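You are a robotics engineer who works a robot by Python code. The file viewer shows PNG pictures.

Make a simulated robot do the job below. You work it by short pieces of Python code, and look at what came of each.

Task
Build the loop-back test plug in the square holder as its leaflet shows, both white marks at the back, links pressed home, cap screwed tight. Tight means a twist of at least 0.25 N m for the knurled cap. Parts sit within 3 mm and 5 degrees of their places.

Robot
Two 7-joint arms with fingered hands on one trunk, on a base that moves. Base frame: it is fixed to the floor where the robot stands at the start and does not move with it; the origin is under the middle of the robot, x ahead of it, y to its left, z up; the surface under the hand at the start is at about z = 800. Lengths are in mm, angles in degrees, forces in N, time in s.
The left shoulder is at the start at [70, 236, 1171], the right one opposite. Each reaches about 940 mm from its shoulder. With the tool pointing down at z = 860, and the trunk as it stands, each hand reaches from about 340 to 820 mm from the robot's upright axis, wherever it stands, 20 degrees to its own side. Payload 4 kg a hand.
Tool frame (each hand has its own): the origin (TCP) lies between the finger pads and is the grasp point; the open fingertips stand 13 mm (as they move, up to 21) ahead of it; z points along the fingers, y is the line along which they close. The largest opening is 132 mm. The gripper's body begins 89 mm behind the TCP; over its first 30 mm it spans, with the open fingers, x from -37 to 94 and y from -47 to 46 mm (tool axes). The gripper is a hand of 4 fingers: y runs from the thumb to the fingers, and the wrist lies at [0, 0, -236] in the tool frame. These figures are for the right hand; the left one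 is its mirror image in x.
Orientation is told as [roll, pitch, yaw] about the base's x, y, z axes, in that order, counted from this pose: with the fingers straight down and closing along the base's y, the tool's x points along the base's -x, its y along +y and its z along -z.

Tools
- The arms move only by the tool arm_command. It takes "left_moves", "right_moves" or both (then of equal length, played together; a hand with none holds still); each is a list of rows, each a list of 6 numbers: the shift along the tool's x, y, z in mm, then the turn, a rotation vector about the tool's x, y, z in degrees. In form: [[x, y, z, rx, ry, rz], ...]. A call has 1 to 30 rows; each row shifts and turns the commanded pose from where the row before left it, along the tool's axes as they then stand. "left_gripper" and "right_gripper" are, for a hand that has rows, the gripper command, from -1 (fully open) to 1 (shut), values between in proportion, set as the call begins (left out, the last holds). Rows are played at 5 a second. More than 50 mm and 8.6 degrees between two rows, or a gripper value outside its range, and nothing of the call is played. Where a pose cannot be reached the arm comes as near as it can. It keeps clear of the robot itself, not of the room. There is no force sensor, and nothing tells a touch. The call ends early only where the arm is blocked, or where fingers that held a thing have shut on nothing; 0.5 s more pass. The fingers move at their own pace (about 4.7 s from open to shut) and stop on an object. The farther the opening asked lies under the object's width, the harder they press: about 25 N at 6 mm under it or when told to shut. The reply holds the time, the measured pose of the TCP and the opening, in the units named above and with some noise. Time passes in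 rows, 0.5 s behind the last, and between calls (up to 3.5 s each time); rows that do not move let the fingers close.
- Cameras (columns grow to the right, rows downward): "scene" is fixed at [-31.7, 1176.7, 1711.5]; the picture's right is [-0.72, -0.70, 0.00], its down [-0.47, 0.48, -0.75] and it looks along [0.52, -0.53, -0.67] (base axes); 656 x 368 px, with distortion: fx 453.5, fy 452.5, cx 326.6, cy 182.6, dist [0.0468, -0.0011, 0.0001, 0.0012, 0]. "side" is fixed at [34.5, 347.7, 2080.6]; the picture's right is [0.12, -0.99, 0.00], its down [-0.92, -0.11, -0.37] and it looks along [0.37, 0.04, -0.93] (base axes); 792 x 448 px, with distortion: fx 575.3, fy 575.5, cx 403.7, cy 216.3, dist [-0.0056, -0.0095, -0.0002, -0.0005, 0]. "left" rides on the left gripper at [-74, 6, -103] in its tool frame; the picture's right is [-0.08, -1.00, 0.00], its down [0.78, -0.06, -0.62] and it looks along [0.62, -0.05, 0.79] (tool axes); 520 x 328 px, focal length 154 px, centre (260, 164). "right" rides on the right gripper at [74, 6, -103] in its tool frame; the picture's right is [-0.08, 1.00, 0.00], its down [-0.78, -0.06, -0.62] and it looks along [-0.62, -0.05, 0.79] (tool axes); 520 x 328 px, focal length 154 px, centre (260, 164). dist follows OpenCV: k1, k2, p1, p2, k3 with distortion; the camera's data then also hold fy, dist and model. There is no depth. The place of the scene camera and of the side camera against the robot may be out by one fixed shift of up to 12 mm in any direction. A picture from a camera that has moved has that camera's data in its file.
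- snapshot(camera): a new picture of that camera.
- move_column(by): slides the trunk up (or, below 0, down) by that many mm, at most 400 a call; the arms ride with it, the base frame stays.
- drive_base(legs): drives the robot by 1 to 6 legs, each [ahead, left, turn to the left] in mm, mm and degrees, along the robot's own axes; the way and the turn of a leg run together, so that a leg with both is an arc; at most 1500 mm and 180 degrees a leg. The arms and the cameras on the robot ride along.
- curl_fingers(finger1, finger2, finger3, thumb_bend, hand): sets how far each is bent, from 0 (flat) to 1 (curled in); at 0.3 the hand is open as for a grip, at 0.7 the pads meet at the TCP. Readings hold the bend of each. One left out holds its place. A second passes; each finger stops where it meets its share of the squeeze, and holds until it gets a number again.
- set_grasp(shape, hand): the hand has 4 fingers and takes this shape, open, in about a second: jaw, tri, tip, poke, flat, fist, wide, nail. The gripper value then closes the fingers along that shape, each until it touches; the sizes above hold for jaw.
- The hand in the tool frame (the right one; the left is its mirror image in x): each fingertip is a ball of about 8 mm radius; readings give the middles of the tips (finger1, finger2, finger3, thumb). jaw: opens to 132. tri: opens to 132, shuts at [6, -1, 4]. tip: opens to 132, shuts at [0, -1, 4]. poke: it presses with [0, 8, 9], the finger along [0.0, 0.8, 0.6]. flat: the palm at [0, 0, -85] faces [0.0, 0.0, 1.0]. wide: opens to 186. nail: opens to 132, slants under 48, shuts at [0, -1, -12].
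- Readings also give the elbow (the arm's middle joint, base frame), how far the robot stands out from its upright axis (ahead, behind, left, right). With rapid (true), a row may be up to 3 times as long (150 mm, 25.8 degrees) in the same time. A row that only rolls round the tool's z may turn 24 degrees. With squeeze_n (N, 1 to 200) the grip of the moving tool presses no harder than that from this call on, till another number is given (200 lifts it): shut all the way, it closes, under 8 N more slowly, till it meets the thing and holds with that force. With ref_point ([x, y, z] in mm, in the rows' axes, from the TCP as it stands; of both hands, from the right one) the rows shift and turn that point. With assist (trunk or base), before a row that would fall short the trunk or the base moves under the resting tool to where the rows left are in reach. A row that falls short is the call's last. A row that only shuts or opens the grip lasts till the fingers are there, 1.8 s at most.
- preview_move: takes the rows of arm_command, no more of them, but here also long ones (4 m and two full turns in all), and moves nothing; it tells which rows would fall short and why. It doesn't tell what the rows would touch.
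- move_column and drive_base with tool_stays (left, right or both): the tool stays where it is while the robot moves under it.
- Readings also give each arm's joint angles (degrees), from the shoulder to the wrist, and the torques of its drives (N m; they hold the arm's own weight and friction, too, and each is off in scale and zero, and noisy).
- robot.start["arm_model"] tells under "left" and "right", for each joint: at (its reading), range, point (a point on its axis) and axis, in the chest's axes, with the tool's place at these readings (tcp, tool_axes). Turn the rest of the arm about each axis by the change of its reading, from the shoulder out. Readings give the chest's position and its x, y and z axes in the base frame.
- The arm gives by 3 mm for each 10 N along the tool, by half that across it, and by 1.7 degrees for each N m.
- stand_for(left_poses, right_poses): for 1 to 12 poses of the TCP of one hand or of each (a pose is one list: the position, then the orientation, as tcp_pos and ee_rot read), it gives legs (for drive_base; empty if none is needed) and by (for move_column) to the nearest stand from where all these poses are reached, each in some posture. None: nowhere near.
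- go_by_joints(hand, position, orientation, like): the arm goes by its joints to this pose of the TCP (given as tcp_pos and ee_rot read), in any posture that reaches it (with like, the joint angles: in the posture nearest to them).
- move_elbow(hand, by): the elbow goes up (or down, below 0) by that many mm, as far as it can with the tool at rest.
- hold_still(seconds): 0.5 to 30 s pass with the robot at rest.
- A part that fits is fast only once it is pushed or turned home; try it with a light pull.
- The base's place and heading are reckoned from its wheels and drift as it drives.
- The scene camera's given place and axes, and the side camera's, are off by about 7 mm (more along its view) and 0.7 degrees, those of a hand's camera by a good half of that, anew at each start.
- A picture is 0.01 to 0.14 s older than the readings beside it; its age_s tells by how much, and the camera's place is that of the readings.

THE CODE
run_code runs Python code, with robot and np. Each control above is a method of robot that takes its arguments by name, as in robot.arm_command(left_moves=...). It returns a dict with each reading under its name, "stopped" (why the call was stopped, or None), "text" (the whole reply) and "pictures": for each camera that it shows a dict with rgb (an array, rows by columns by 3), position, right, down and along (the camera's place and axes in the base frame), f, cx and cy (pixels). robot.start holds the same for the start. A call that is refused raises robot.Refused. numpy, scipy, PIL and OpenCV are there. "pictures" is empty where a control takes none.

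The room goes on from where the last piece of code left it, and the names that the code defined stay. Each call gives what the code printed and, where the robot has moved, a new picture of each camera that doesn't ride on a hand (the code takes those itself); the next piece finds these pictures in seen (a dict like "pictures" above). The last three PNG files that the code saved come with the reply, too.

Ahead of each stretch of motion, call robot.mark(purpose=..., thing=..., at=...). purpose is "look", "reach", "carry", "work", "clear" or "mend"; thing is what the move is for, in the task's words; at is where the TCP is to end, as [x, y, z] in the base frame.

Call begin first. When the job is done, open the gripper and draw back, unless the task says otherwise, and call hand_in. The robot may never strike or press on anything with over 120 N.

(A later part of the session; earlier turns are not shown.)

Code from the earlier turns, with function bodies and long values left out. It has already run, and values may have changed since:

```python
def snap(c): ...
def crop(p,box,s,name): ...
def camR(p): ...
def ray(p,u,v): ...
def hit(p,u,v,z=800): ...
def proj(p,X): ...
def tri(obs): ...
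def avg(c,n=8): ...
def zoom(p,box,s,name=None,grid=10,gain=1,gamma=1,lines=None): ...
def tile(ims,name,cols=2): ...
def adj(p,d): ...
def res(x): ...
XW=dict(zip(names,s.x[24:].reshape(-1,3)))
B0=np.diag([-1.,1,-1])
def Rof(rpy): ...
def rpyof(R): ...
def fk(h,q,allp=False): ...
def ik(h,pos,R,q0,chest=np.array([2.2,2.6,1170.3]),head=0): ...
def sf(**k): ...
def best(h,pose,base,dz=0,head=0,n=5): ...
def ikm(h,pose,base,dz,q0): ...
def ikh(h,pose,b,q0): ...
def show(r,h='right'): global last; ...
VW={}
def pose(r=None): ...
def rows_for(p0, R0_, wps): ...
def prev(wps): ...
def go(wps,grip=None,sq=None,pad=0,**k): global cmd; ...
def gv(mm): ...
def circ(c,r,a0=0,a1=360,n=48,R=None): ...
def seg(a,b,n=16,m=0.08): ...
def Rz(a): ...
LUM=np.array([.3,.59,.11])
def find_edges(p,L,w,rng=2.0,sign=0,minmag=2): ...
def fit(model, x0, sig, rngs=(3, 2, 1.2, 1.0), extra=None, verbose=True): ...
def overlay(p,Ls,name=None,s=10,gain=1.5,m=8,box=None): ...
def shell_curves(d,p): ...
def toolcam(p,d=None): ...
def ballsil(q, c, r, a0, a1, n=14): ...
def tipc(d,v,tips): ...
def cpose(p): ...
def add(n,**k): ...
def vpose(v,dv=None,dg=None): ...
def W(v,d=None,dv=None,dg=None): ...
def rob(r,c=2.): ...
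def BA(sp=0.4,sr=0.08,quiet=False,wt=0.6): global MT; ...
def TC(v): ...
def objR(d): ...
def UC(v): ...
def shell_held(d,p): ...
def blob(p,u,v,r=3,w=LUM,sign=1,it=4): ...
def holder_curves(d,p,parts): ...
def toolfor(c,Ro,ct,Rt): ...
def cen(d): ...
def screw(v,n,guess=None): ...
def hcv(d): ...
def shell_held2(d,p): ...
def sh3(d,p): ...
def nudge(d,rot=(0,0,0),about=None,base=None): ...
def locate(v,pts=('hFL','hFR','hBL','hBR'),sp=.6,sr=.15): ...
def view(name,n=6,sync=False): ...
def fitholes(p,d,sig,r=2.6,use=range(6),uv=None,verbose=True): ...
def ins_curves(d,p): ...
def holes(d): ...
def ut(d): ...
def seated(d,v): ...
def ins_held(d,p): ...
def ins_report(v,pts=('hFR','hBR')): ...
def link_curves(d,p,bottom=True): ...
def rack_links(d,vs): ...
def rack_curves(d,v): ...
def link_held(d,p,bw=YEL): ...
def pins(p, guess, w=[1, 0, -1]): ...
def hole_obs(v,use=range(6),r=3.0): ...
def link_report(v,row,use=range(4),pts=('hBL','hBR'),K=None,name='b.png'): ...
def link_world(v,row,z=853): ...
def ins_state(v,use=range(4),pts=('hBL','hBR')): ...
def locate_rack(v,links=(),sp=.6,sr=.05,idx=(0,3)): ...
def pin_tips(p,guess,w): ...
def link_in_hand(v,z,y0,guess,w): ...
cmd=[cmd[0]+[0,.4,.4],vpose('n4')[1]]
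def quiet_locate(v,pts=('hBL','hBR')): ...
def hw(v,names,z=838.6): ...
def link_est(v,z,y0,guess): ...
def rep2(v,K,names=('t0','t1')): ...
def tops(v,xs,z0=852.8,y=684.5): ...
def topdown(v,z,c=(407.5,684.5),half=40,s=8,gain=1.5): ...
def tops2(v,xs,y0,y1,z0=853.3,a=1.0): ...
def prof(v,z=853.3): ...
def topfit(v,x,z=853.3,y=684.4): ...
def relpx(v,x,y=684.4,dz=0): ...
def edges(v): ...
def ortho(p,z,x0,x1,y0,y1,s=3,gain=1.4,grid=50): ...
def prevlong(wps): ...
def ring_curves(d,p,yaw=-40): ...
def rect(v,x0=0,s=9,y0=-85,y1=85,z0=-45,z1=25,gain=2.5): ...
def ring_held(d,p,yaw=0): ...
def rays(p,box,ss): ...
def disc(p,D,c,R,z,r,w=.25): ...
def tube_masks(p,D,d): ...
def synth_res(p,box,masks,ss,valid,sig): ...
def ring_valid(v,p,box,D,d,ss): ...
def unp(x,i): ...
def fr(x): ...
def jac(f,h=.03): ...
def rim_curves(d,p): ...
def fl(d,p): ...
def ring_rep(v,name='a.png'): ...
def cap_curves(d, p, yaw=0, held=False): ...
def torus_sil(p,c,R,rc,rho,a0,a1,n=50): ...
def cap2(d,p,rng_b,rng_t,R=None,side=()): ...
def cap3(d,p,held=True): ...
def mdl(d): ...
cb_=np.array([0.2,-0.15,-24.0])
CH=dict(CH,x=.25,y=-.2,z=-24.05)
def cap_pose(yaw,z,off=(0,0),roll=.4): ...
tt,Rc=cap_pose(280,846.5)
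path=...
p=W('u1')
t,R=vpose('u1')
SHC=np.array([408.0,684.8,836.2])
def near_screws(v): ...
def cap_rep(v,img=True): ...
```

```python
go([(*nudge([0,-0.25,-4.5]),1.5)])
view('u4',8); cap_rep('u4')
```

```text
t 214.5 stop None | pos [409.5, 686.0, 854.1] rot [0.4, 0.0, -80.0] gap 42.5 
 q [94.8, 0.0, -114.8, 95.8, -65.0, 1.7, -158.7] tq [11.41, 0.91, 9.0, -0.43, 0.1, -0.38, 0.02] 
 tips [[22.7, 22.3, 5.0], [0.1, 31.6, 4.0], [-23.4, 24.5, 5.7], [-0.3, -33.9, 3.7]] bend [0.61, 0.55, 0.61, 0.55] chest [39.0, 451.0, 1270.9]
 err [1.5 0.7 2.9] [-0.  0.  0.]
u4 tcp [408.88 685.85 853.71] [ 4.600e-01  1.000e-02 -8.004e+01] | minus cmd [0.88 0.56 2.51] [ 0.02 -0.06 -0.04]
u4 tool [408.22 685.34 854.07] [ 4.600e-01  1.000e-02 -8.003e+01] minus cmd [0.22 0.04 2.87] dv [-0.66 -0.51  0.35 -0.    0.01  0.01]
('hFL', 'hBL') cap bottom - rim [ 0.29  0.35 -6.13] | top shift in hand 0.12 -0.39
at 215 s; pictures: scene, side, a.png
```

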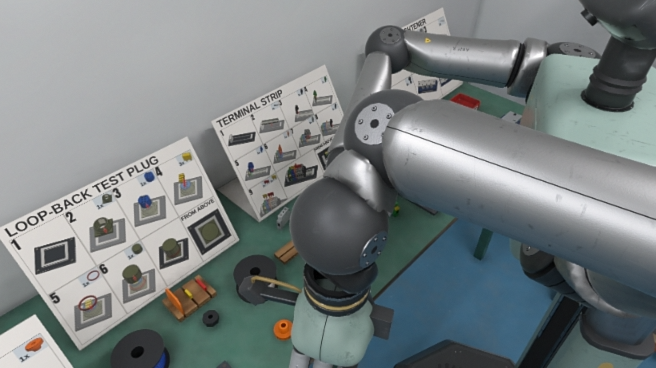

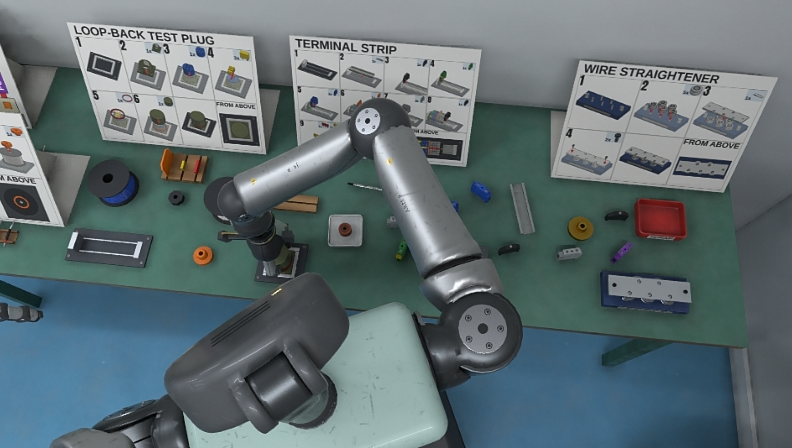

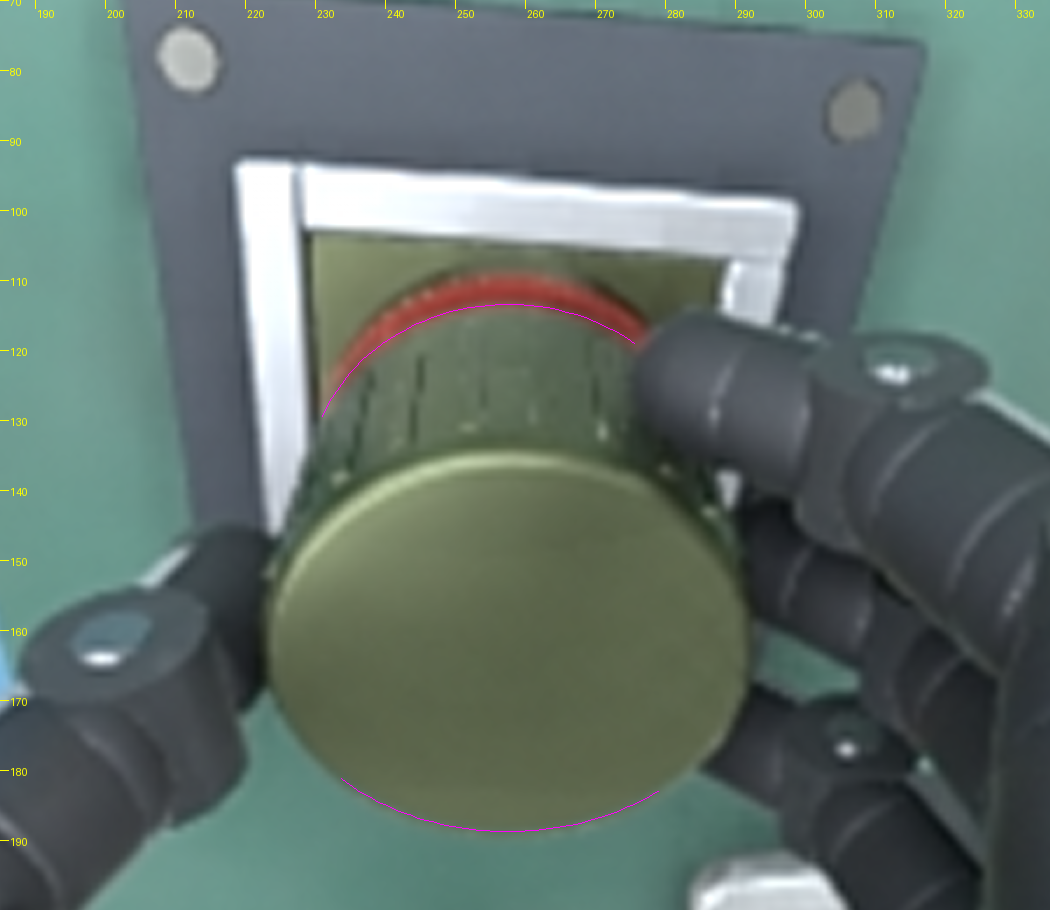

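```python
cb_=np.array([0.15,-0.3,-24.0])
def turn(deg,dz,dxy=(0,0),step=8.4,**k):
    n=int(np.ceil(abs(deg)/step)); c0=cmd[0]+cmd[1]@B0@cb_; w=[]
    for i in range(1,n+1):
        R=Rz(-deg*i/n)@cmd[1]; w.append((c0+np.array([dxy[0],dxy[1],dz])*i/n-R@B0@cb_,R,50,step+.1))
    return go(w,**k)
robot.mark(purpose='work',thing='knurled cap',at=[407.7,684.6,848.])
turn(90,-0.3,(-.3,-.4))
view('u5',8); cap_rep('u5')
```

```text
t 217.1 stop None | pos [407.9, 685.1, 853.3] rot [0.4, 0.2, -169.9] gap 42.4 
 q [90.4, 1.5, -109.4, 94.5, -70.9, -1.3, -71.3] tq [11.44, -0.23, 10.39, -0.24, 0.3, -0.08, 0.01] 
 tips [[22.7, 22.3, 5.0], [-0.1, 32.9, 5.0], [-23.4, 24.5, 5.7], [-0.3, -33.9, 3.7]] bend [0.61, 0.55, 0.61, 0.55] chest [39.5, 450.9, 1270.8]
 err [0.1 0.5 2.4] [ 0.03 -0.2   0.1 ]
u5 tcp [407.4  685.26 852.85] [   0.36    0.2  -169.86] | minus cmd [-0.36  0.64  1.95] [ 0.07 -0.19  0.14]
u5 tool [407.6  684.69 852.87] [   0.35    0.2  -169.81] minus cmd [-0.17  0.07  1.97] dv [ 0.2  -0.57  0.01  0.01 -0.    0.05]
('hBL', 'hBR') cap bottom - rim [-0.49  0.03 -7.33] | top shift in hand 0.83 0.11
at 217 s; pictures: scene, side, a.png
```

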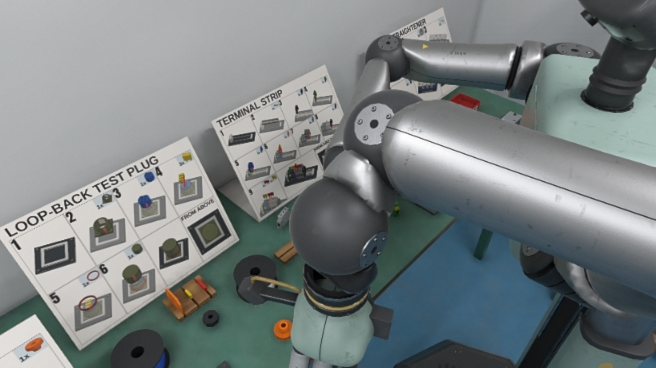

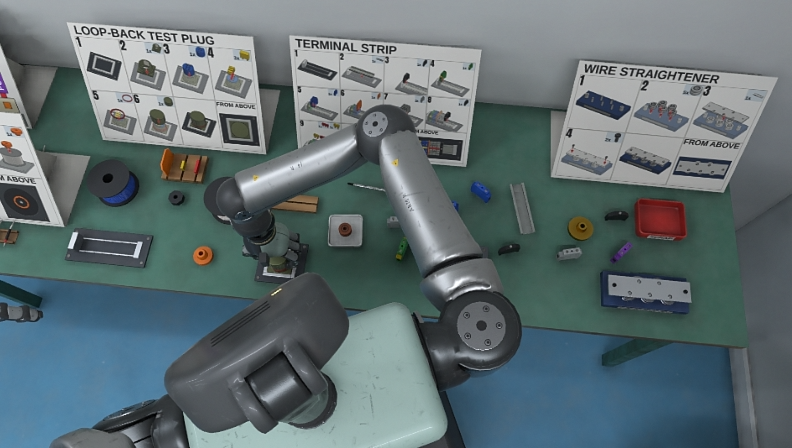

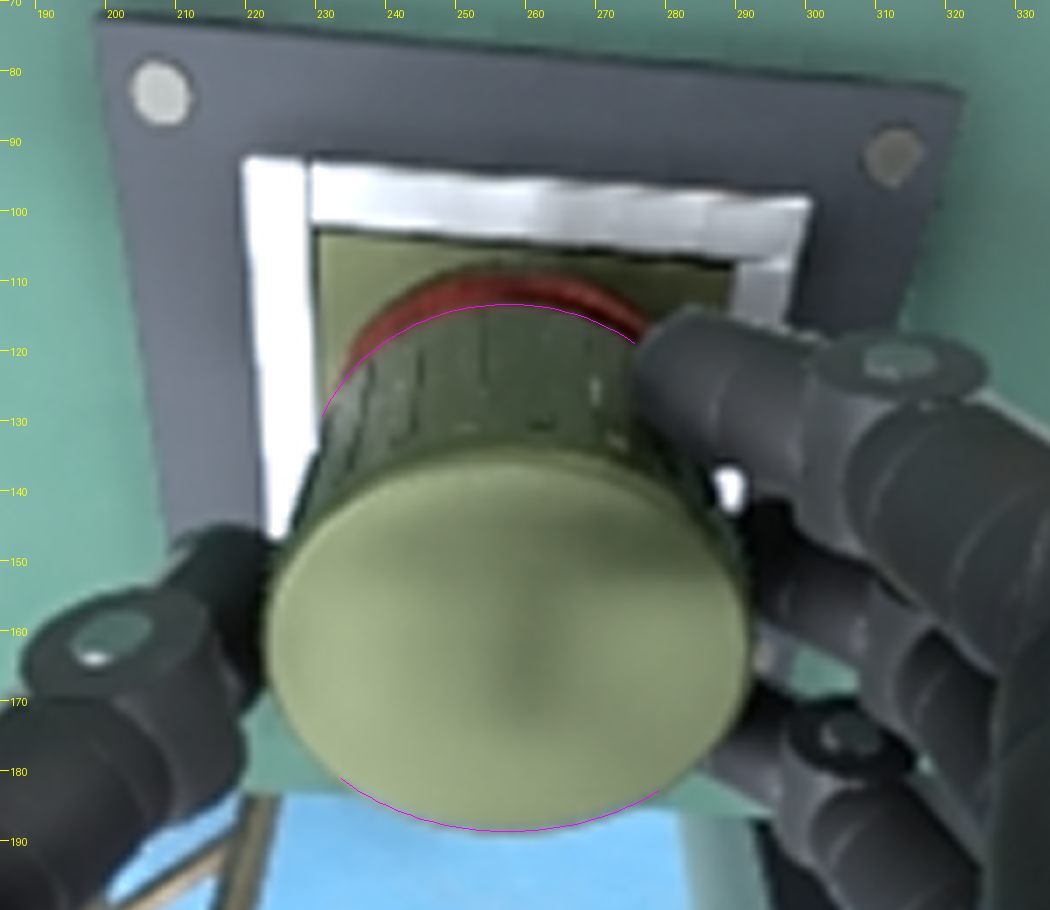

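```python
turn(110,-1.2)
view('u6',6); cap_rep('u6',False)
ims=[zoom(VW['u6'],(185,70,335,200),5.5,None,grid=10,gain=1.7,gamma=.85)]
if last['right_joint torques'][6]<0.15:
    turn(120,-1.3)
    view('u7',6); cap_rep('u7',False); ims.append(zoom(VW['u7'],(185,70,335,200),5.5,None,grid=10,gain=1.7,gamma=.85))
print([l for l in last['text'].split('\n') if 'allow' in l])
tile(ims,'a.png')
```

```text
t 220.3 stop None | pos [406.9, 685.1, 852.7] rot [0.2, 0.1, 80.1] gap 42.6 
 q [88.6, 2.4, -107.6, 94.3, -72.4, -2.5, 37.6] tq [11.25, 0.48, 10.09, -1.0, 0.09, -0.25, 0.01] 
 tips [[22.7, 22.3, 5.0], [-0.3, 32.4, 4.7], [-23.4, 24.5, 5.7], [-0.3, -33.9, 3.7]] bend [0.61, 0.55, 0.61, 0.55] chest [39.3, 451.1, 1271.3]
 err [-0.5  0.5  3. ] [-0.13 -0.18  0.1 ]
u6 tcp [406.59 684.55 852.64] [ 0.2   0.09 80.05] | minus cmd [-0.84 -0.05  2.94] [-0.12 -0.18  0.05]
u6 tool [407.97 684.33 852.46] [1.70e-01 8.00e-02 8.02e+01] minus cmd [ 0.53 -0.27  2.76] dv [ 1.38 -0.22 -0.19  0.   -0.03  0.15]
('hFR', 'hBR') cap bottom - rim [ 0.22 -0.4  -7.74] | top shift in hand 0.43 -0.7
t 223.6 stop None | pos [408.0, 685.0, 851.5] rot [0.2, -0.2, -40.1] gap 42.6 
 q [86.5, 2.8, -104.9, 93.8, -75.1, -4.8, 157.0] tq [11.21, -0.03, 9.97, -0.07, 0.31, -0.32, -0.03] 
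 tips [[22.8, 22.0, 4.8], [-0.3, 32.4, 4.7], [-23.2, 22.9, 5.6], [-0.3, -33.9, 3.7]] bend [0.61, 0.55, 0.61, 0.55] chest [39.3, 451.0, 1270.3]
 err [0.4 0.1 3.1] [-0.28 -0.02 -0.1 ]
u7 tcp [408.03 684.48 851.38] [  0.19  -0.13 -40.1 ] | minus cmd [ 0.46 -0.44  2.98] [-0.25  0.04 -0.1 ]
u7 tool [407.44 684.33 851.05] [  0.18  -0.14 -39.92] minus cmd [-0.13 -0.59  2.65] dv [-0.59 -0.15 -0.33 -0.01  0.    0.18]
('hFL', 'hFR') cap bottom - rim [-0.55 -0.77 -9.15] | top shift in hand 0.66 0.29
["right joints allow a turn about the tool's z of: [10.0, -350.0]"]
at 224 s; pictures: scene, side, a.png
```

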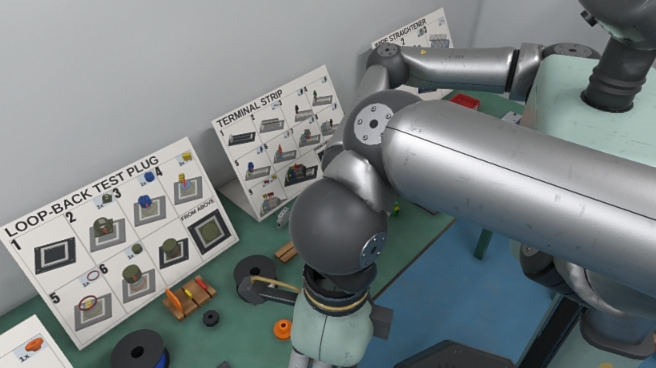

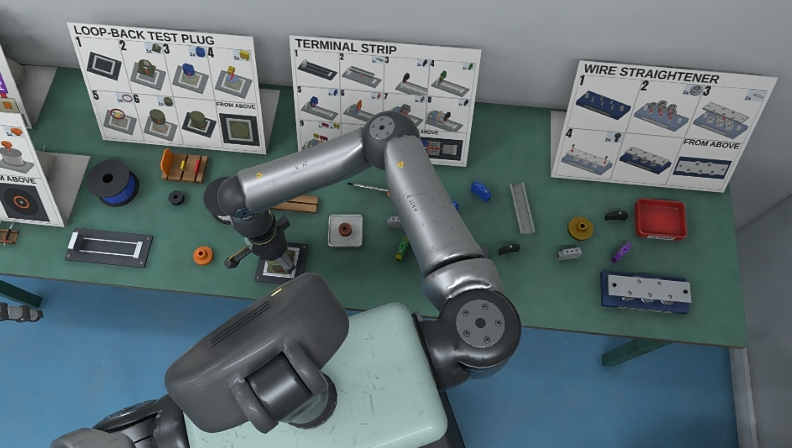

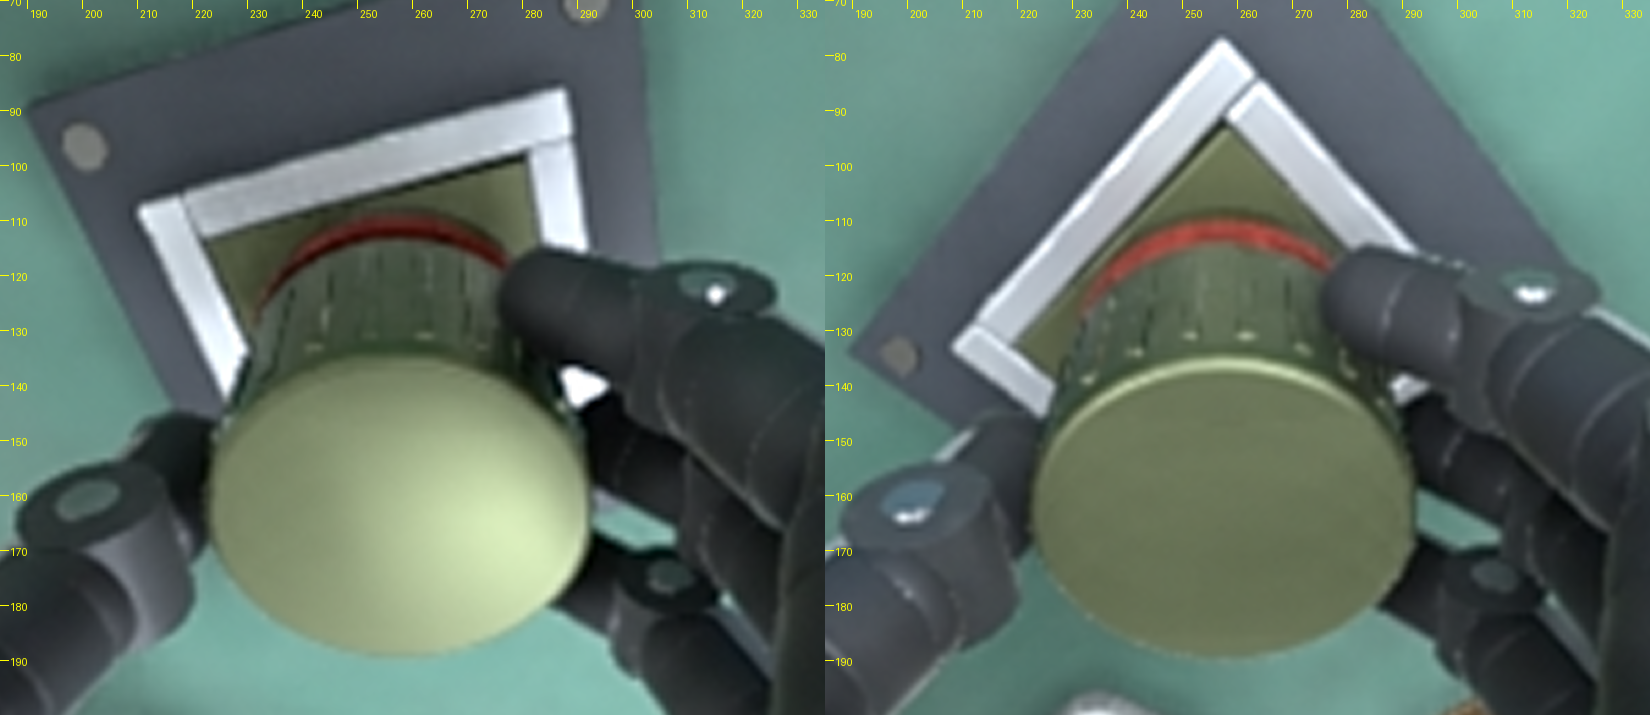

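```python
def rewind(ztrue,yaw0,yaw1,xy=(407.55,684.6)):
    robot.mark(purpose='reach',thing='knurled cap',at=[xy[0],xy[1],float(ztrue)])
    P_=np.array([xy[0],xy[1],ztrue])
    go([(P_,[0,0,yaw0],1.6)])
    go([(P_,[0,0,yaw0],5)]+[(P_,[0,0,y],5,23.5) for y in np.linspace(yaw0,yaw1,3)[1:]],grip=gv(65))
rewind(851.3,-40,282)
view('u8',6); cap_rep('u8')
```

```text
t 224.2 stop None | pos [407.9, 685.1, 850.8] rot [0.2, -0.2, -40.1] gap 42.6 
 q [86.5, 2.9, -104.8, 94.1, -75.2, -4.9, 157.1] tq [12.09, 0.29, 11.43, 1.13, 0.05, 0.08, -0.11] 
 tips [[22.8, 22.0, 4.8], [-0.3, 32.4, 4.7], [-23.2, 22.9, 5.6], [-0.3, -33.9, 3.7]] bend [0.61, 0.55, 0.61, 0.55] chest [40.9, 450.6, 1268.9]
 err [ 0.3  0.5 -0.5] [ 0.02 -0.28 -0.1 ]
t 228.7 stop None | pos [408.3, 684.6, 850.8] rot [0.3, -0.3, -77.7] gap 65.7 
 q [108.7, -8.7, -132.1, 99.0, -43.5, 11.8, -150.6] tq [12.72, 2.59, 7.59, -2.13, 0.12, 0.01, -0.09] 
 tips [[22.8, 41.3, 4.3], [0.9, 41.9, 4.7], [-23.2, 40.4, 4.0], [-0.1, -42.9, 3.8]] bend [0.5, 0.5, 0.5, 0.5] chest [40.4, 451.0, 1269.2]
 err [ 0.8  0.  -0.5] [-0.23 -0.36  0.3 ]
u8 tcp [408.02 684.5  851.25] [  0.24  -0.24 -77.75] | minus cmd [ 0.47 -0.1  -0.05] [-0.18 -0.28  0.25]
u8 tool [408.11 684.33 852.21] [  0.25  -0.24 -77.82] minus cmd [ 0.56 -0.27  0.91] dv [ 0.09 -0.17  0.95  0.   -0.01 -0.07]
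('hFL', 'hBL') cap bottom - rim [-0.03 -0.75 -7.99] | top shift in hand -0.61 -0.75
at 229 s; pictures: scene, side, a.png
```

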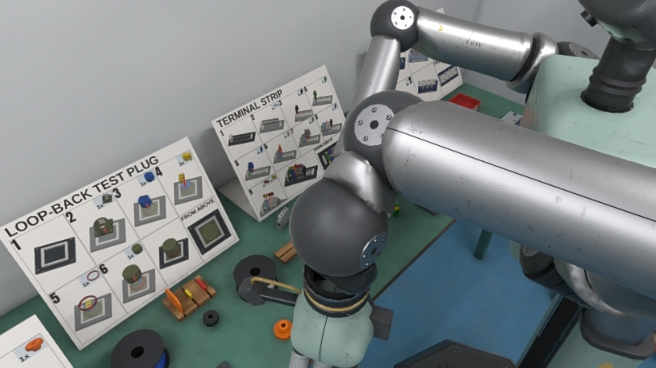

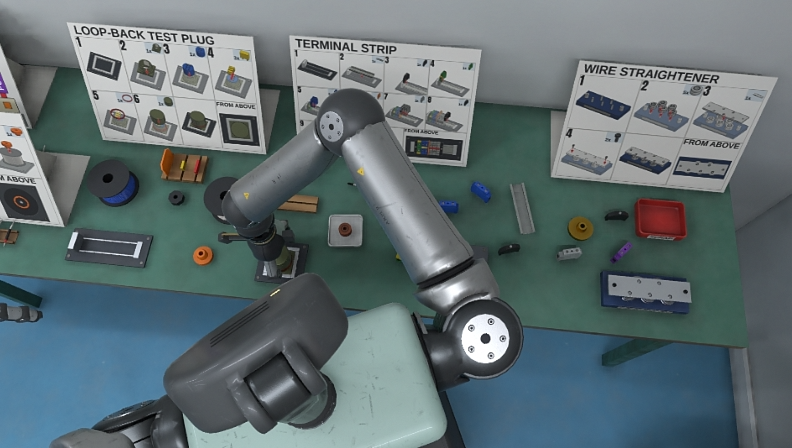

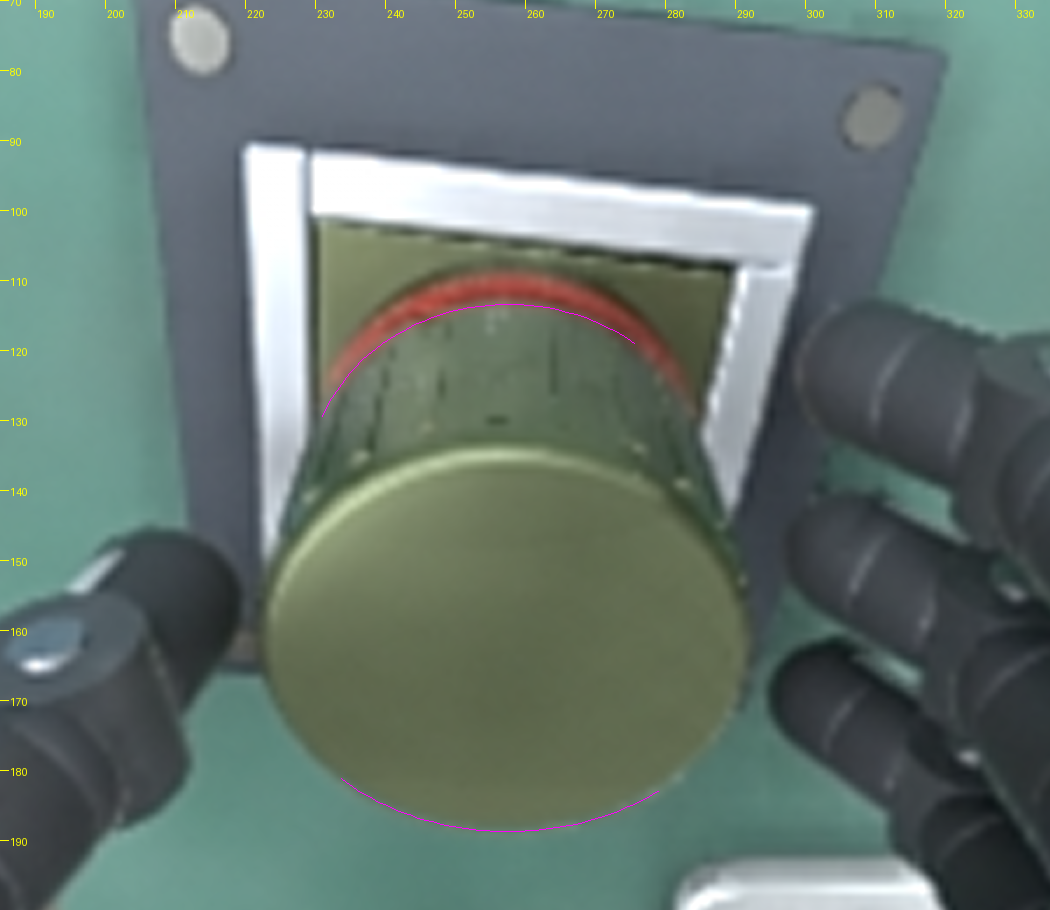

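```python
go([(cmd[0],cmd[1],5)],grip=1,sq=11,pad=1)
view('u9',4); cap_rep('u9',False)
cb_=np.array([0,-0.2,-24.0])
robot.mark(purpose='work',thing='knurled cap',at=[407.6,684.6,848.])
ims=[zoom(VW['u9'],(195,75,325,195),4.2,None,grid=10,gain=1.7,gamma=.85)]; done=0
for k,(a,dz) in enumerate(((67,-2.3),(67,-.55),(67,-.55),(59,-.5),(59,-.5))):
    turn(a,dz); done+=a; v='w%d'%k; view(v,4)
    try: cap_rep(v,False)
    except Exception as e: print('no fix',e)
    ims.append(zoom(VW[v],(195,75,325,195),4.2,None,grid=10,gain=1.7,gamma=.85))
    if last['right_joint torques'][6]>0.13 or last['stopped']: break
print('turned',done); tile(ims,'a.png',cols=3)
```

```text
t 230.9 stop None | pos [408.6, 683.7, 851.4] rot [0.2, -0.2, -77.9] gap 43.6 
 q [108.6, -8.7, -132.1, 99.0, -43.5, 11.7, -150.4] tq [12.63, 2.51, 8.54, -2.44, 0.04, -0.05, -0.02] 
 tips [[22.6, 24.2, 4.8], [-0.5, 32.8, 4.8], [-22.9, 23.4, 4.6], [0.2, -33.6, 3.3]] bend [0.6, 0.55, 0.61, 0.55] chest [40.8, 450.8, 1269.2]
 err [ 1.1 -0.9  0.1] [-0.15 -0.24  0.1 ]
u9 tcp [408.13 684.18 851.34] [  0.16  -0.21 -77.93] | minus cmd [ 0.58 -0.42  0.04] [-0.17 -0.2   0.07]
u9 tool [407.88 683.76 851.57] [  0.16  -0.21 -77.95] minus cmd [ 0.33 -0.84  0.27] dv [-0.25 -0.42  0.23 -0.   -0.   -0.02]
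('hFL', 'hBL') cap bottom - rim [-0.29 -1.32 -8.63] | top shift in hand -0.3 -0.6
t 232.9 stop None | pos [408.6, 684.7, 851.0] rot [0.2, -0.1, -145.3] gap 43.3 
 q [100.1, -2.9, -121.8, 96.9, -57.0, 6.3, -89.9] tq [11.4, 1.27, 8.93, -2.0, -0.05, -0.32, 0.03] 
 tips [[22.6, 24.2, 4.8], [-0.5, 32.8, 4.8], [-22.9, 23.4, 4.6], [0.2, -33.6, 3.3]] bend [0.61, 0.55, 0.61, 0.55] chest [40.6, 450.3, 1269.3]
 err [1.1 0.3 2. ] [-0.22 -0.03 -0.3 ]
w0 tcp [407.91 684.13 851.03] [ 1.9000e-01 -1.2000e-01 -1.4531e+02] | minus cmd [ 0.44 -0.26  2.03] [-0.22 -0.01 -0.31]
w0 tool [406.73 684.6  851.26] [ 1.800e-01 -1.200e-01 -1.453e+02] minus cmd [-0.74  0.21  2.26] dv [-1.18  0.47  0.22  0.    0.01  0.01]
('hBL',) cap bottom - rim [-1.38 -0.12 -8.94] | top shift in hand 1.31 -0.44
t 234.8 stop None | pos [408.1, 685.2, 850.6] rot [-0.1, 0.0, 147.7] gap 43.3 
 q [92.5, 1.0, -112.5, 95.4, -67.2, 0.2, -27.6] tq [11.28, 1.19, 9.47, -0.81, -0.06, -0.25, -0.09] 
 tips [[22.6, 24.2, 4.8], [-0.5, 32.8, 4.8], [-22.9, 23.4, 4.6], [0.2, -33.6, 3.3]] bend [0.61, 0.55, 0.61, 0.55] chest [40.4, 450.3, 1269.1]
 err [0.9 0.8 2.1] [ 0.08 -0.05 -0.3 ]
w1 tcp [406.85 684.72 850.67] [-1.6000e-01 -1.0000e-02  1.4773e+02] | minus cmd [-0.4   0.34  2.22] [ 0.14 -0.08 -0.27]
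w1 tool [407.05 684.81 849.8 ] [-1.7000e-01 -2.0000e-02  1.4783e+02] minus cmd [-0.19  0.42  1.35] dv [ 0.21  0.08 -0.88  0.01  0.    0.1 ]
('hBR', 'hBL') cap bottom - rim [ -0.81   0.24 -10.4 ] | top shift in hand 0.69 -0.16
t 236.8 stop None | pos [408.6, 685.2, 849.7] rot [0.2, 0.0, 80.6] gap 43.3 
 q [88.8, 2.2, -108.3, 94.2, -71.5, -2.5, 37.2] tq [10.98, 0.81, 8.86, 0.87, -0.06, 0.0, 0.02] 
 tips [[22.6, 24.2, 4.8], [-0.5, 32.8, 4.8], [-22.9, 23.4, 4.6], [0.2, -33.6, 3.3]] bend [0.61, 0.55, 0.61, 0.55] chest [40.2, 452.8, 1272.4]
 err [1.4 0.6 1.8] [ 0.03  0.2  -0.4 ]
w2 tcp [407.8  684.92 849.75] [ 2.100e-01 -1.000e-02  8.061e+01] | minus cmd [0.64 0.33 1.85] [ 0.04  0.21 -0.39]
w2 tool [407.63 685.09 849.61] [ 2.000e-01 -1.000e-02  8.067e+01] minus cmd [0.47 0.5  1.71] dv [-0.17  0.17 -0.14  0.   -0.01  0.06]
('hFR', 'hBR') cap bottom - rim [ -0.26   0.28 -10.59] | top shift in hand 0.7 -0.99
t 238.8 stop None | pos [408.4, 683.9, 848.3] rot [0.3, -0.2, 21.7] gap 43.3 
 q [87.7, 2.7, -107.0, 94.2, -72.8, -3.9, 95.6] tq [10.95, -0.39, 9.42, 0.4, -0.04, -0.05, -0.04] 
 tips [[22.6, 24.2, 4.8], [-0.5, 32.8, 4.8], [-22.9, 22.2, 5.4], [0.2, -33.6, 3.3]] bend [0.61, 0.55, 0.61, 0.55] chest [40.4, 452.6, 1272.2]
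 err [ 1.1 -0.8  0.9] [ 0.35 -0.07 -0.3 ]
w3 tcp [407.64 683.9  848.51] [ 0.29 -0.16 21.73] | minus cmd [ 0.36 -0.84  1.11] [ 0.33 -0.04 -0.27]
w3 tool [408.05 684.52 849.3 ] [ 0.28 -0.15 21.84] minus cmd [ 0.77 -0.22  1.9 ] dv [ 0.41  0.62  0.79 -0.02  0.    0.1 ]
('hFR', 'hFL') cap bottom - rim [  0.14  -0.33 -10.9 ] | top shift in hand 0.83 -0.17
t 240.8 stop None | pos [408.7, 683.4, 847.8] rot [0.0, 0.1, -37.4] gap 43.3 
 q [86.5, 2.7, -105.9, 93.4, -74.1, -4.5, 153.9] tq [10.3, 0.47, 8.61, 0.78, 0.14, 0.21, 0.01] 
 tips [[22.6, 24.2, 4.8], [-0.5, 32.8, 4.8], [-22.9, 22.2, 5.4], [0.2, -33.6, 3.3]] bend [0.61, 0.55, 0.61, 0.55] chest [40.0, 450.3, 1271.4]
 err [ 1.2 -1.3  0.9] [ 0.06  0.08 -0.4 ]
w4 tcp [408.63 684.16 848.54] [  0.04   0.06 -37.38] | minus cmd [ 1.16 -0.56  1.64] [ 0.07  0.02 -0.38]
w4 tool [408.11 684.11 848.63] [  0.04   0.06 -37.35] minus cmd [ 0.63 -0.61  1.73] dv [-0.53 -0.04  0.09 -0.    0.    0.04]
('hFL', 'hFR') cap bottom - rim [ -0.02  -0.82 -11.57] | top shift in hand 0.94 -0.01
turned 319
at 241 s; pictures: scene, side, a.png
```

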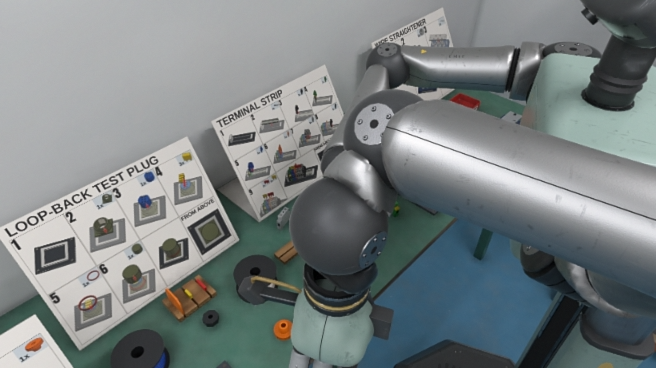

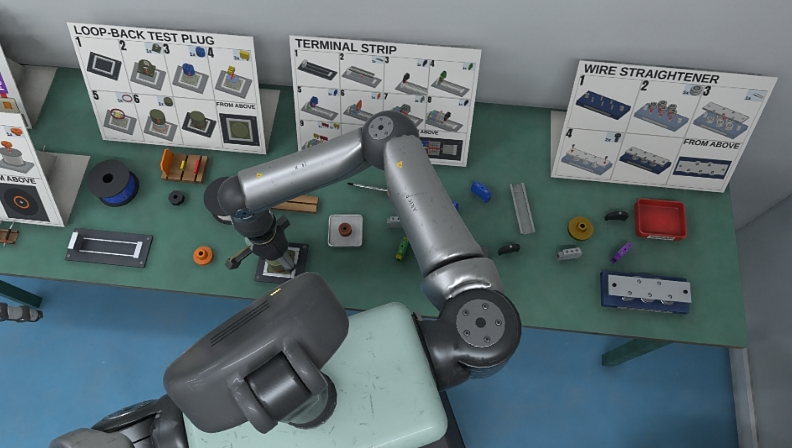

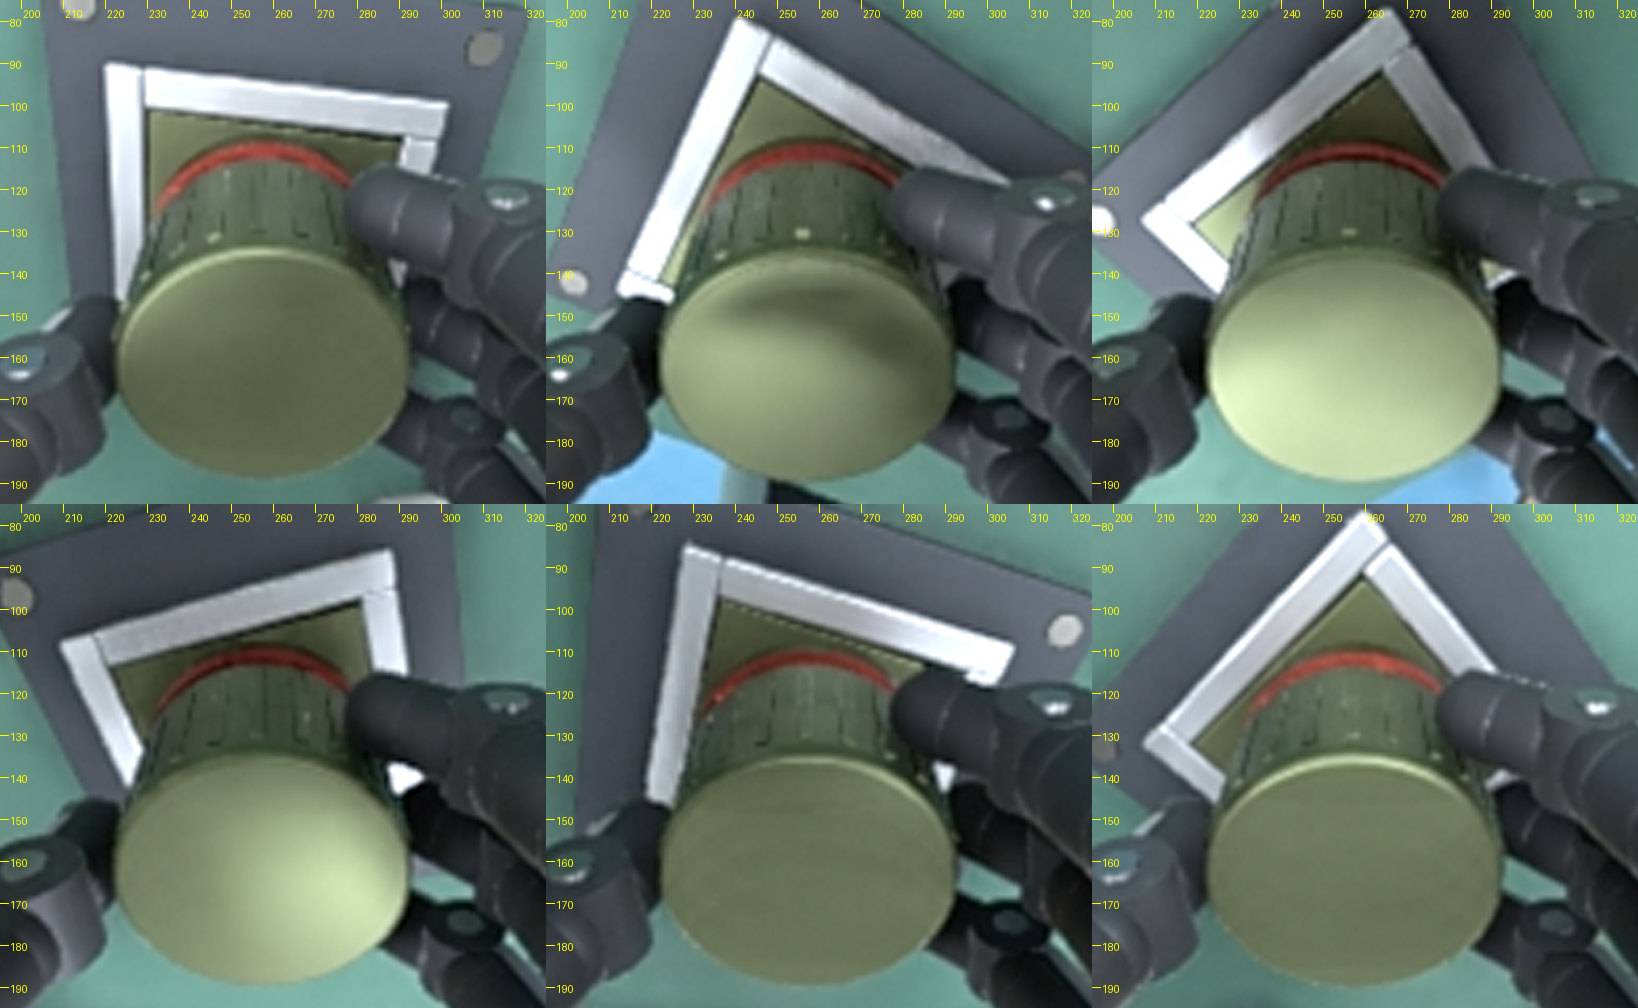

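```python
rewind(848.7,-37,270,xy=(407.2,684.9))
go([(cmd[0],cmd[1],5)],grip=1,sq=13,pad=1)
view('x_',4); cap_rep('x_',False)
robot.mark(purpose='work',thing='knurled cap',at=[407.5,684.6,847.])
ims=[zoom(VW['x_'],(195,75,325,195),4.2,None,grid=10,gain=1.7,gamma=.85)]; done=0
for k,(a,dz) in enumerate(((75,-2.8),(42,-.35),(42,-.35),(42,-.35),(42,-.35))):
    turn(a,dz); done+=a; v='x%d'%k; view(v,4)
    try: cap_rep(v,False)
    except Exception as e: print('no fix',e)
    ims.append(zoom(VW[v],(195,75,325,195),4.2,None,grid=10,gain=1.7,gamma=.85))
    if last['right_joint torques'][6]>0.13 or last['stopped']: break
print('turned',done); tile(ims,'a.png',cols=3)
```

```text
t 241.5 stop None | pos [408.6, 683.4, 848.2] rot [0.1, 0.0, -37.4] gap 43.3 
 q [86.6, 2.7, -105.9, 93.6, -74.2, -4.7, 154.1] tq [11.28, -0.42, 9.85, 1.38, 0.07, 0.12, -0.08] 
 tips [[22.6, 24.2, 4.8], [-0.5, 32.8, 4.8], [-22.9, 22.2, 5.4], [0.2, -33.6, 3.3]] bend [0.61, 0.55, 0.61, 0.55] chest [40.4, 450.5, 1271.3]
 err [ 1.4 -1.5 -0.5] [ 0.08 -0.06 -0.4 ]
t 246.0 stop None | pos [408.7, 683.4, 847.9] rot [0.0, -0.1, -90.2] gap 65.3 
 q [105.6, -6.7, -129.1, 98.1, -47.7, 9.9, -140.6] tq [11.78, 2.47, 8.68, -1.94, 0.11, -0.02, -0.05] 
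 tips [[23.1, 40.3, 5.3], [-0.2, 40.7, 5.5], [-22.9, 40.0, 5.5], [-0.2, -43.5, 3.8]] bend [0.51, 0.5, 0.5, 0.5] chest [41.0, 450.8, 1270.6]
 err [ 1.5 -1.5 -0.8] [-0.1  0.  -0.2]
t 248.1 stop None | pos [408.4, 683.3, 847.4] rot [0.2, -0.1, -90.3] gap 42.2 
 q [105.5, -6.7, -129.1, 98.1, -47.7, 9.9, -140.3] tq [12.5, 3.16, 9.66, -1.03, 0.07, -0.02, 0.0] 
 tips [[23.0, 22.8, 5.5], [0.1, 31.5, 5.0], [-22.3, 23.3, 4.5], [-0.3, -34.4, 3.4]] bend [0.61, 0.55, 0.61, 0.55] chest [41.0, 450.8, 1270.6]
 err [ 1.2 -1.6 -1.3] [-0.1 -0.2 -0.3]
x_ tcp [407.42 684.   847.39] [  0.13  -0.12 -90.4 ] | minus cmd [ 0.22 -0.9  -1.31] [-0.12 -0.13 -0.4 ]
x_ tool [407.18 684.2  847.76] [  0.13  -0.12 -90.41] minus cmd [-0.02 -0.7  -0.94] dv [-0.24  0.2   0.37  0.   -0.   -0.02]
('hBL', 'hFL') cap bottom - rim [ -0.97  -0.65 -12.44] | top shift in hand 3.03 -0.64
t 250.3 stop None | pos [408.3, 683.7, 845.8] rot [0.2, 0.0, -165.3] gap 41.9 
 q [96.1, -1.2, -117.7, 95.6, -62.0, 3.4, -72.4] tq [10.95, 0.5, 10.02, -1.44, 0.37, -0.19, 0.01] 
 tips [[22.3, 22.0, 6.0], [0.1, 31.5, 5.0], [-22.3, 23.3, 4.5], [-0.3, -34.4, 3.4]] bend [0.61, 0.55, 0.61, 0.55] chest [40.1, 451.6, 1270.2]
 err [ 1.2 -1.  -0.1] [-0.19 -0.05 -0.3 ]
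x0 tcp [407.69 684.22 846.18] [   0.27    0.   -165.38] | minus cmd [ 0.64 -0.49  0.28] [-0.26 -0.07 -0.38]
x0 tool [407.58 684.76 846.59] [ 2.2000e-01  2.0000e-02 -1.6516e+02] minus cmd [0.53 0.06 0.69] dv [-0.11  0.55  0.41  0.05 -0.    0.22]
('hBL', 'hBR') cap bottom - rim [ -0.44   0.07 -13.61] | top shift in hand 4.17 -0.4
t 251.6 stop None | pos [408.1, 683.7, 845.6] rot [0.3, 0.1, 152.7] gap 41.9 
 q [91.0, 1.0, -111.5, 94.4, -68.7, -0.6, -33.6] tq [11.04, -0.03, 9.53, -1.09, 0.07, -0.2, -0.05] 
 tips [[22.3, 22.0, 6.0], [0.1, 31.5, 5.0], [-22.3, 23.3, 4.5], [-0.3, -34.4, 3.4]] bend [0.61, 0.55, 0.61, 0.55] chest [40.0, 451.9, 1270.2]
 err [ 1.2 -1.   0. ] [-0.31  0.05 -0.3 ]
x1 tcp [407.64 683.55 846.2 ] [  0.31   0.16 152.7 ] | minus cmd [ 0.73 -1.17  0.65] [-0.35  0.   -0.3 ]
x1 tool [407.5  684.83 846.27] [2.8000e-01 1.4000e-01 1.5286e+02] minus cmd [0.6  0.11 0.72] dv [-0.13  1.28  0.07  0.03  0.    0.16]
('hBR', 'hBL') cap bottom - rim [ -0.41   0.07 -13.93] | top shift in hand 3.54 -0.51
t 253.0 stop None | pos [408.0, 683.8, 844.9] rot [0.1, 0.1, 110.6] gap 41.9 
 q [88.8, 1.7, -109.4, 93.7, -70.6, -2.4, 7.3] tq [12.36, 0.23, 9.16, 0.33, 0.0, -0.12, 0.02] 
 tips [[22.3, 22.0, 6.0], [0.1, 31.5, 5.0], [-22.3, 23.3, 4.5], [-0.3, -34.4, 3.4]] bend [0.61, 0.55, 0.61, 0.55] chest [39.7, 450.8, 1272.1]
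 err [ 1.2 -1.  -0.3] [-0.13  0.06 -0.4 ]
x2 tcp [407.18 683.96 845.44] [  0.18   0.13 110.56] | minus cmd [ 0.37 -0.87  0.24] [-0.18  0.12 -0.44]
x2 tool [407.47 684.47 845.99] [  0.17   0.13 110.58] minus cmd [ 0.65 -0.36  0.79] dv [ 0.28  0.51  0.55 -0.   -0.    0.02]
('hBR', 'hFR') cap bottom - rim [ -0.4   -0.33 -14.21] | top shift in hand 3.45 -0.23
t 254.3 stop None | pos [408.0, 684.1, 844.9] rot [-0.1, 0.1, 68.6] gap 41.9 
 q [88.4, 2.0, -108.3, 93.8, -71.7, -2.8, 49.0] tq [11.36, 0.55, 10.23, -0.38, 0.05, -0.18, -0.03] 
 tips [[22.3, 22.0, 6.0], [0.1, 31.5, 5.0], [-22.3, 23.3, 4.5], [-0.3, -34.4, 3.4]] bend [0.61, 0.55, 0.61, 0.55] chest [39.6, 451.3, 1270.0]
 err [ 1.2 -0.9  0. ] [-0.13 -0.06 -0.4 ]
x3 tcp [407.26 684.02 845.25] [-2.000e-02  1.700e-01  6.862e+01] | minus cmd [ 0.45 -0.95  0.4 ] [-0.16  0.04 -0.38]
x3 tool [408.01 684.66 845.73] [-5.000e-02  1.600e-01  6.877e+01] minus cmd [ 1.2  -0.31  0.88] dv [ 0.75  0.64  0.48  0.   -0.03  0.16]
('hFR', 'hBR') cap bottom - rim [  0.19  -0.28 -14.47] | top shift in hand 3.76 -0.46
t 255.7 stop None | pos [408.3, 684.3, 844.5] rot [0.2, 0.3, 26.7] gap 41.9 
 q [88.8, 2.1, -108.8, 93.8, -71.0, -2.3, 90.8] tq [11.64, 0.7, 9.94, 0.06, 0.08, -0.31, -0.09] 
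 tips [[22.3, 22.0, 6.0], [0.1, 31.5, 5.0], [-22.3, 23.3, 4.5], [-0.3, -34.4, 3.4]] bend [0.61, 0.55, 0.61, 0.55] chest [39.8, 451.2, 1270.0]
 err [ 1.4 -0.8  0. ] [ 0.04  0.36 -0.3 ]
x4 tcp [407.63 684.9  845.02] [ 0.21  0.36 26.71] | minus cmd [ 0.72 -0.18  0.52] [ 0.02  0.41 -0.29]
x4 tool [407.8  684.68 845.09] [ 0.21  0.36 26.71] minus cmd [ 0.89 -0.4   0.59] dv [ 0.17 -0.22  0.07 -0.   -0.    0.  ]
('hFR',) cap bottom - rim [ -0.28  -0.29 -15.11] | top shift in hand 3.55 -0.39
turned 243
at 256 s; pictures: scene, side, a.png
```

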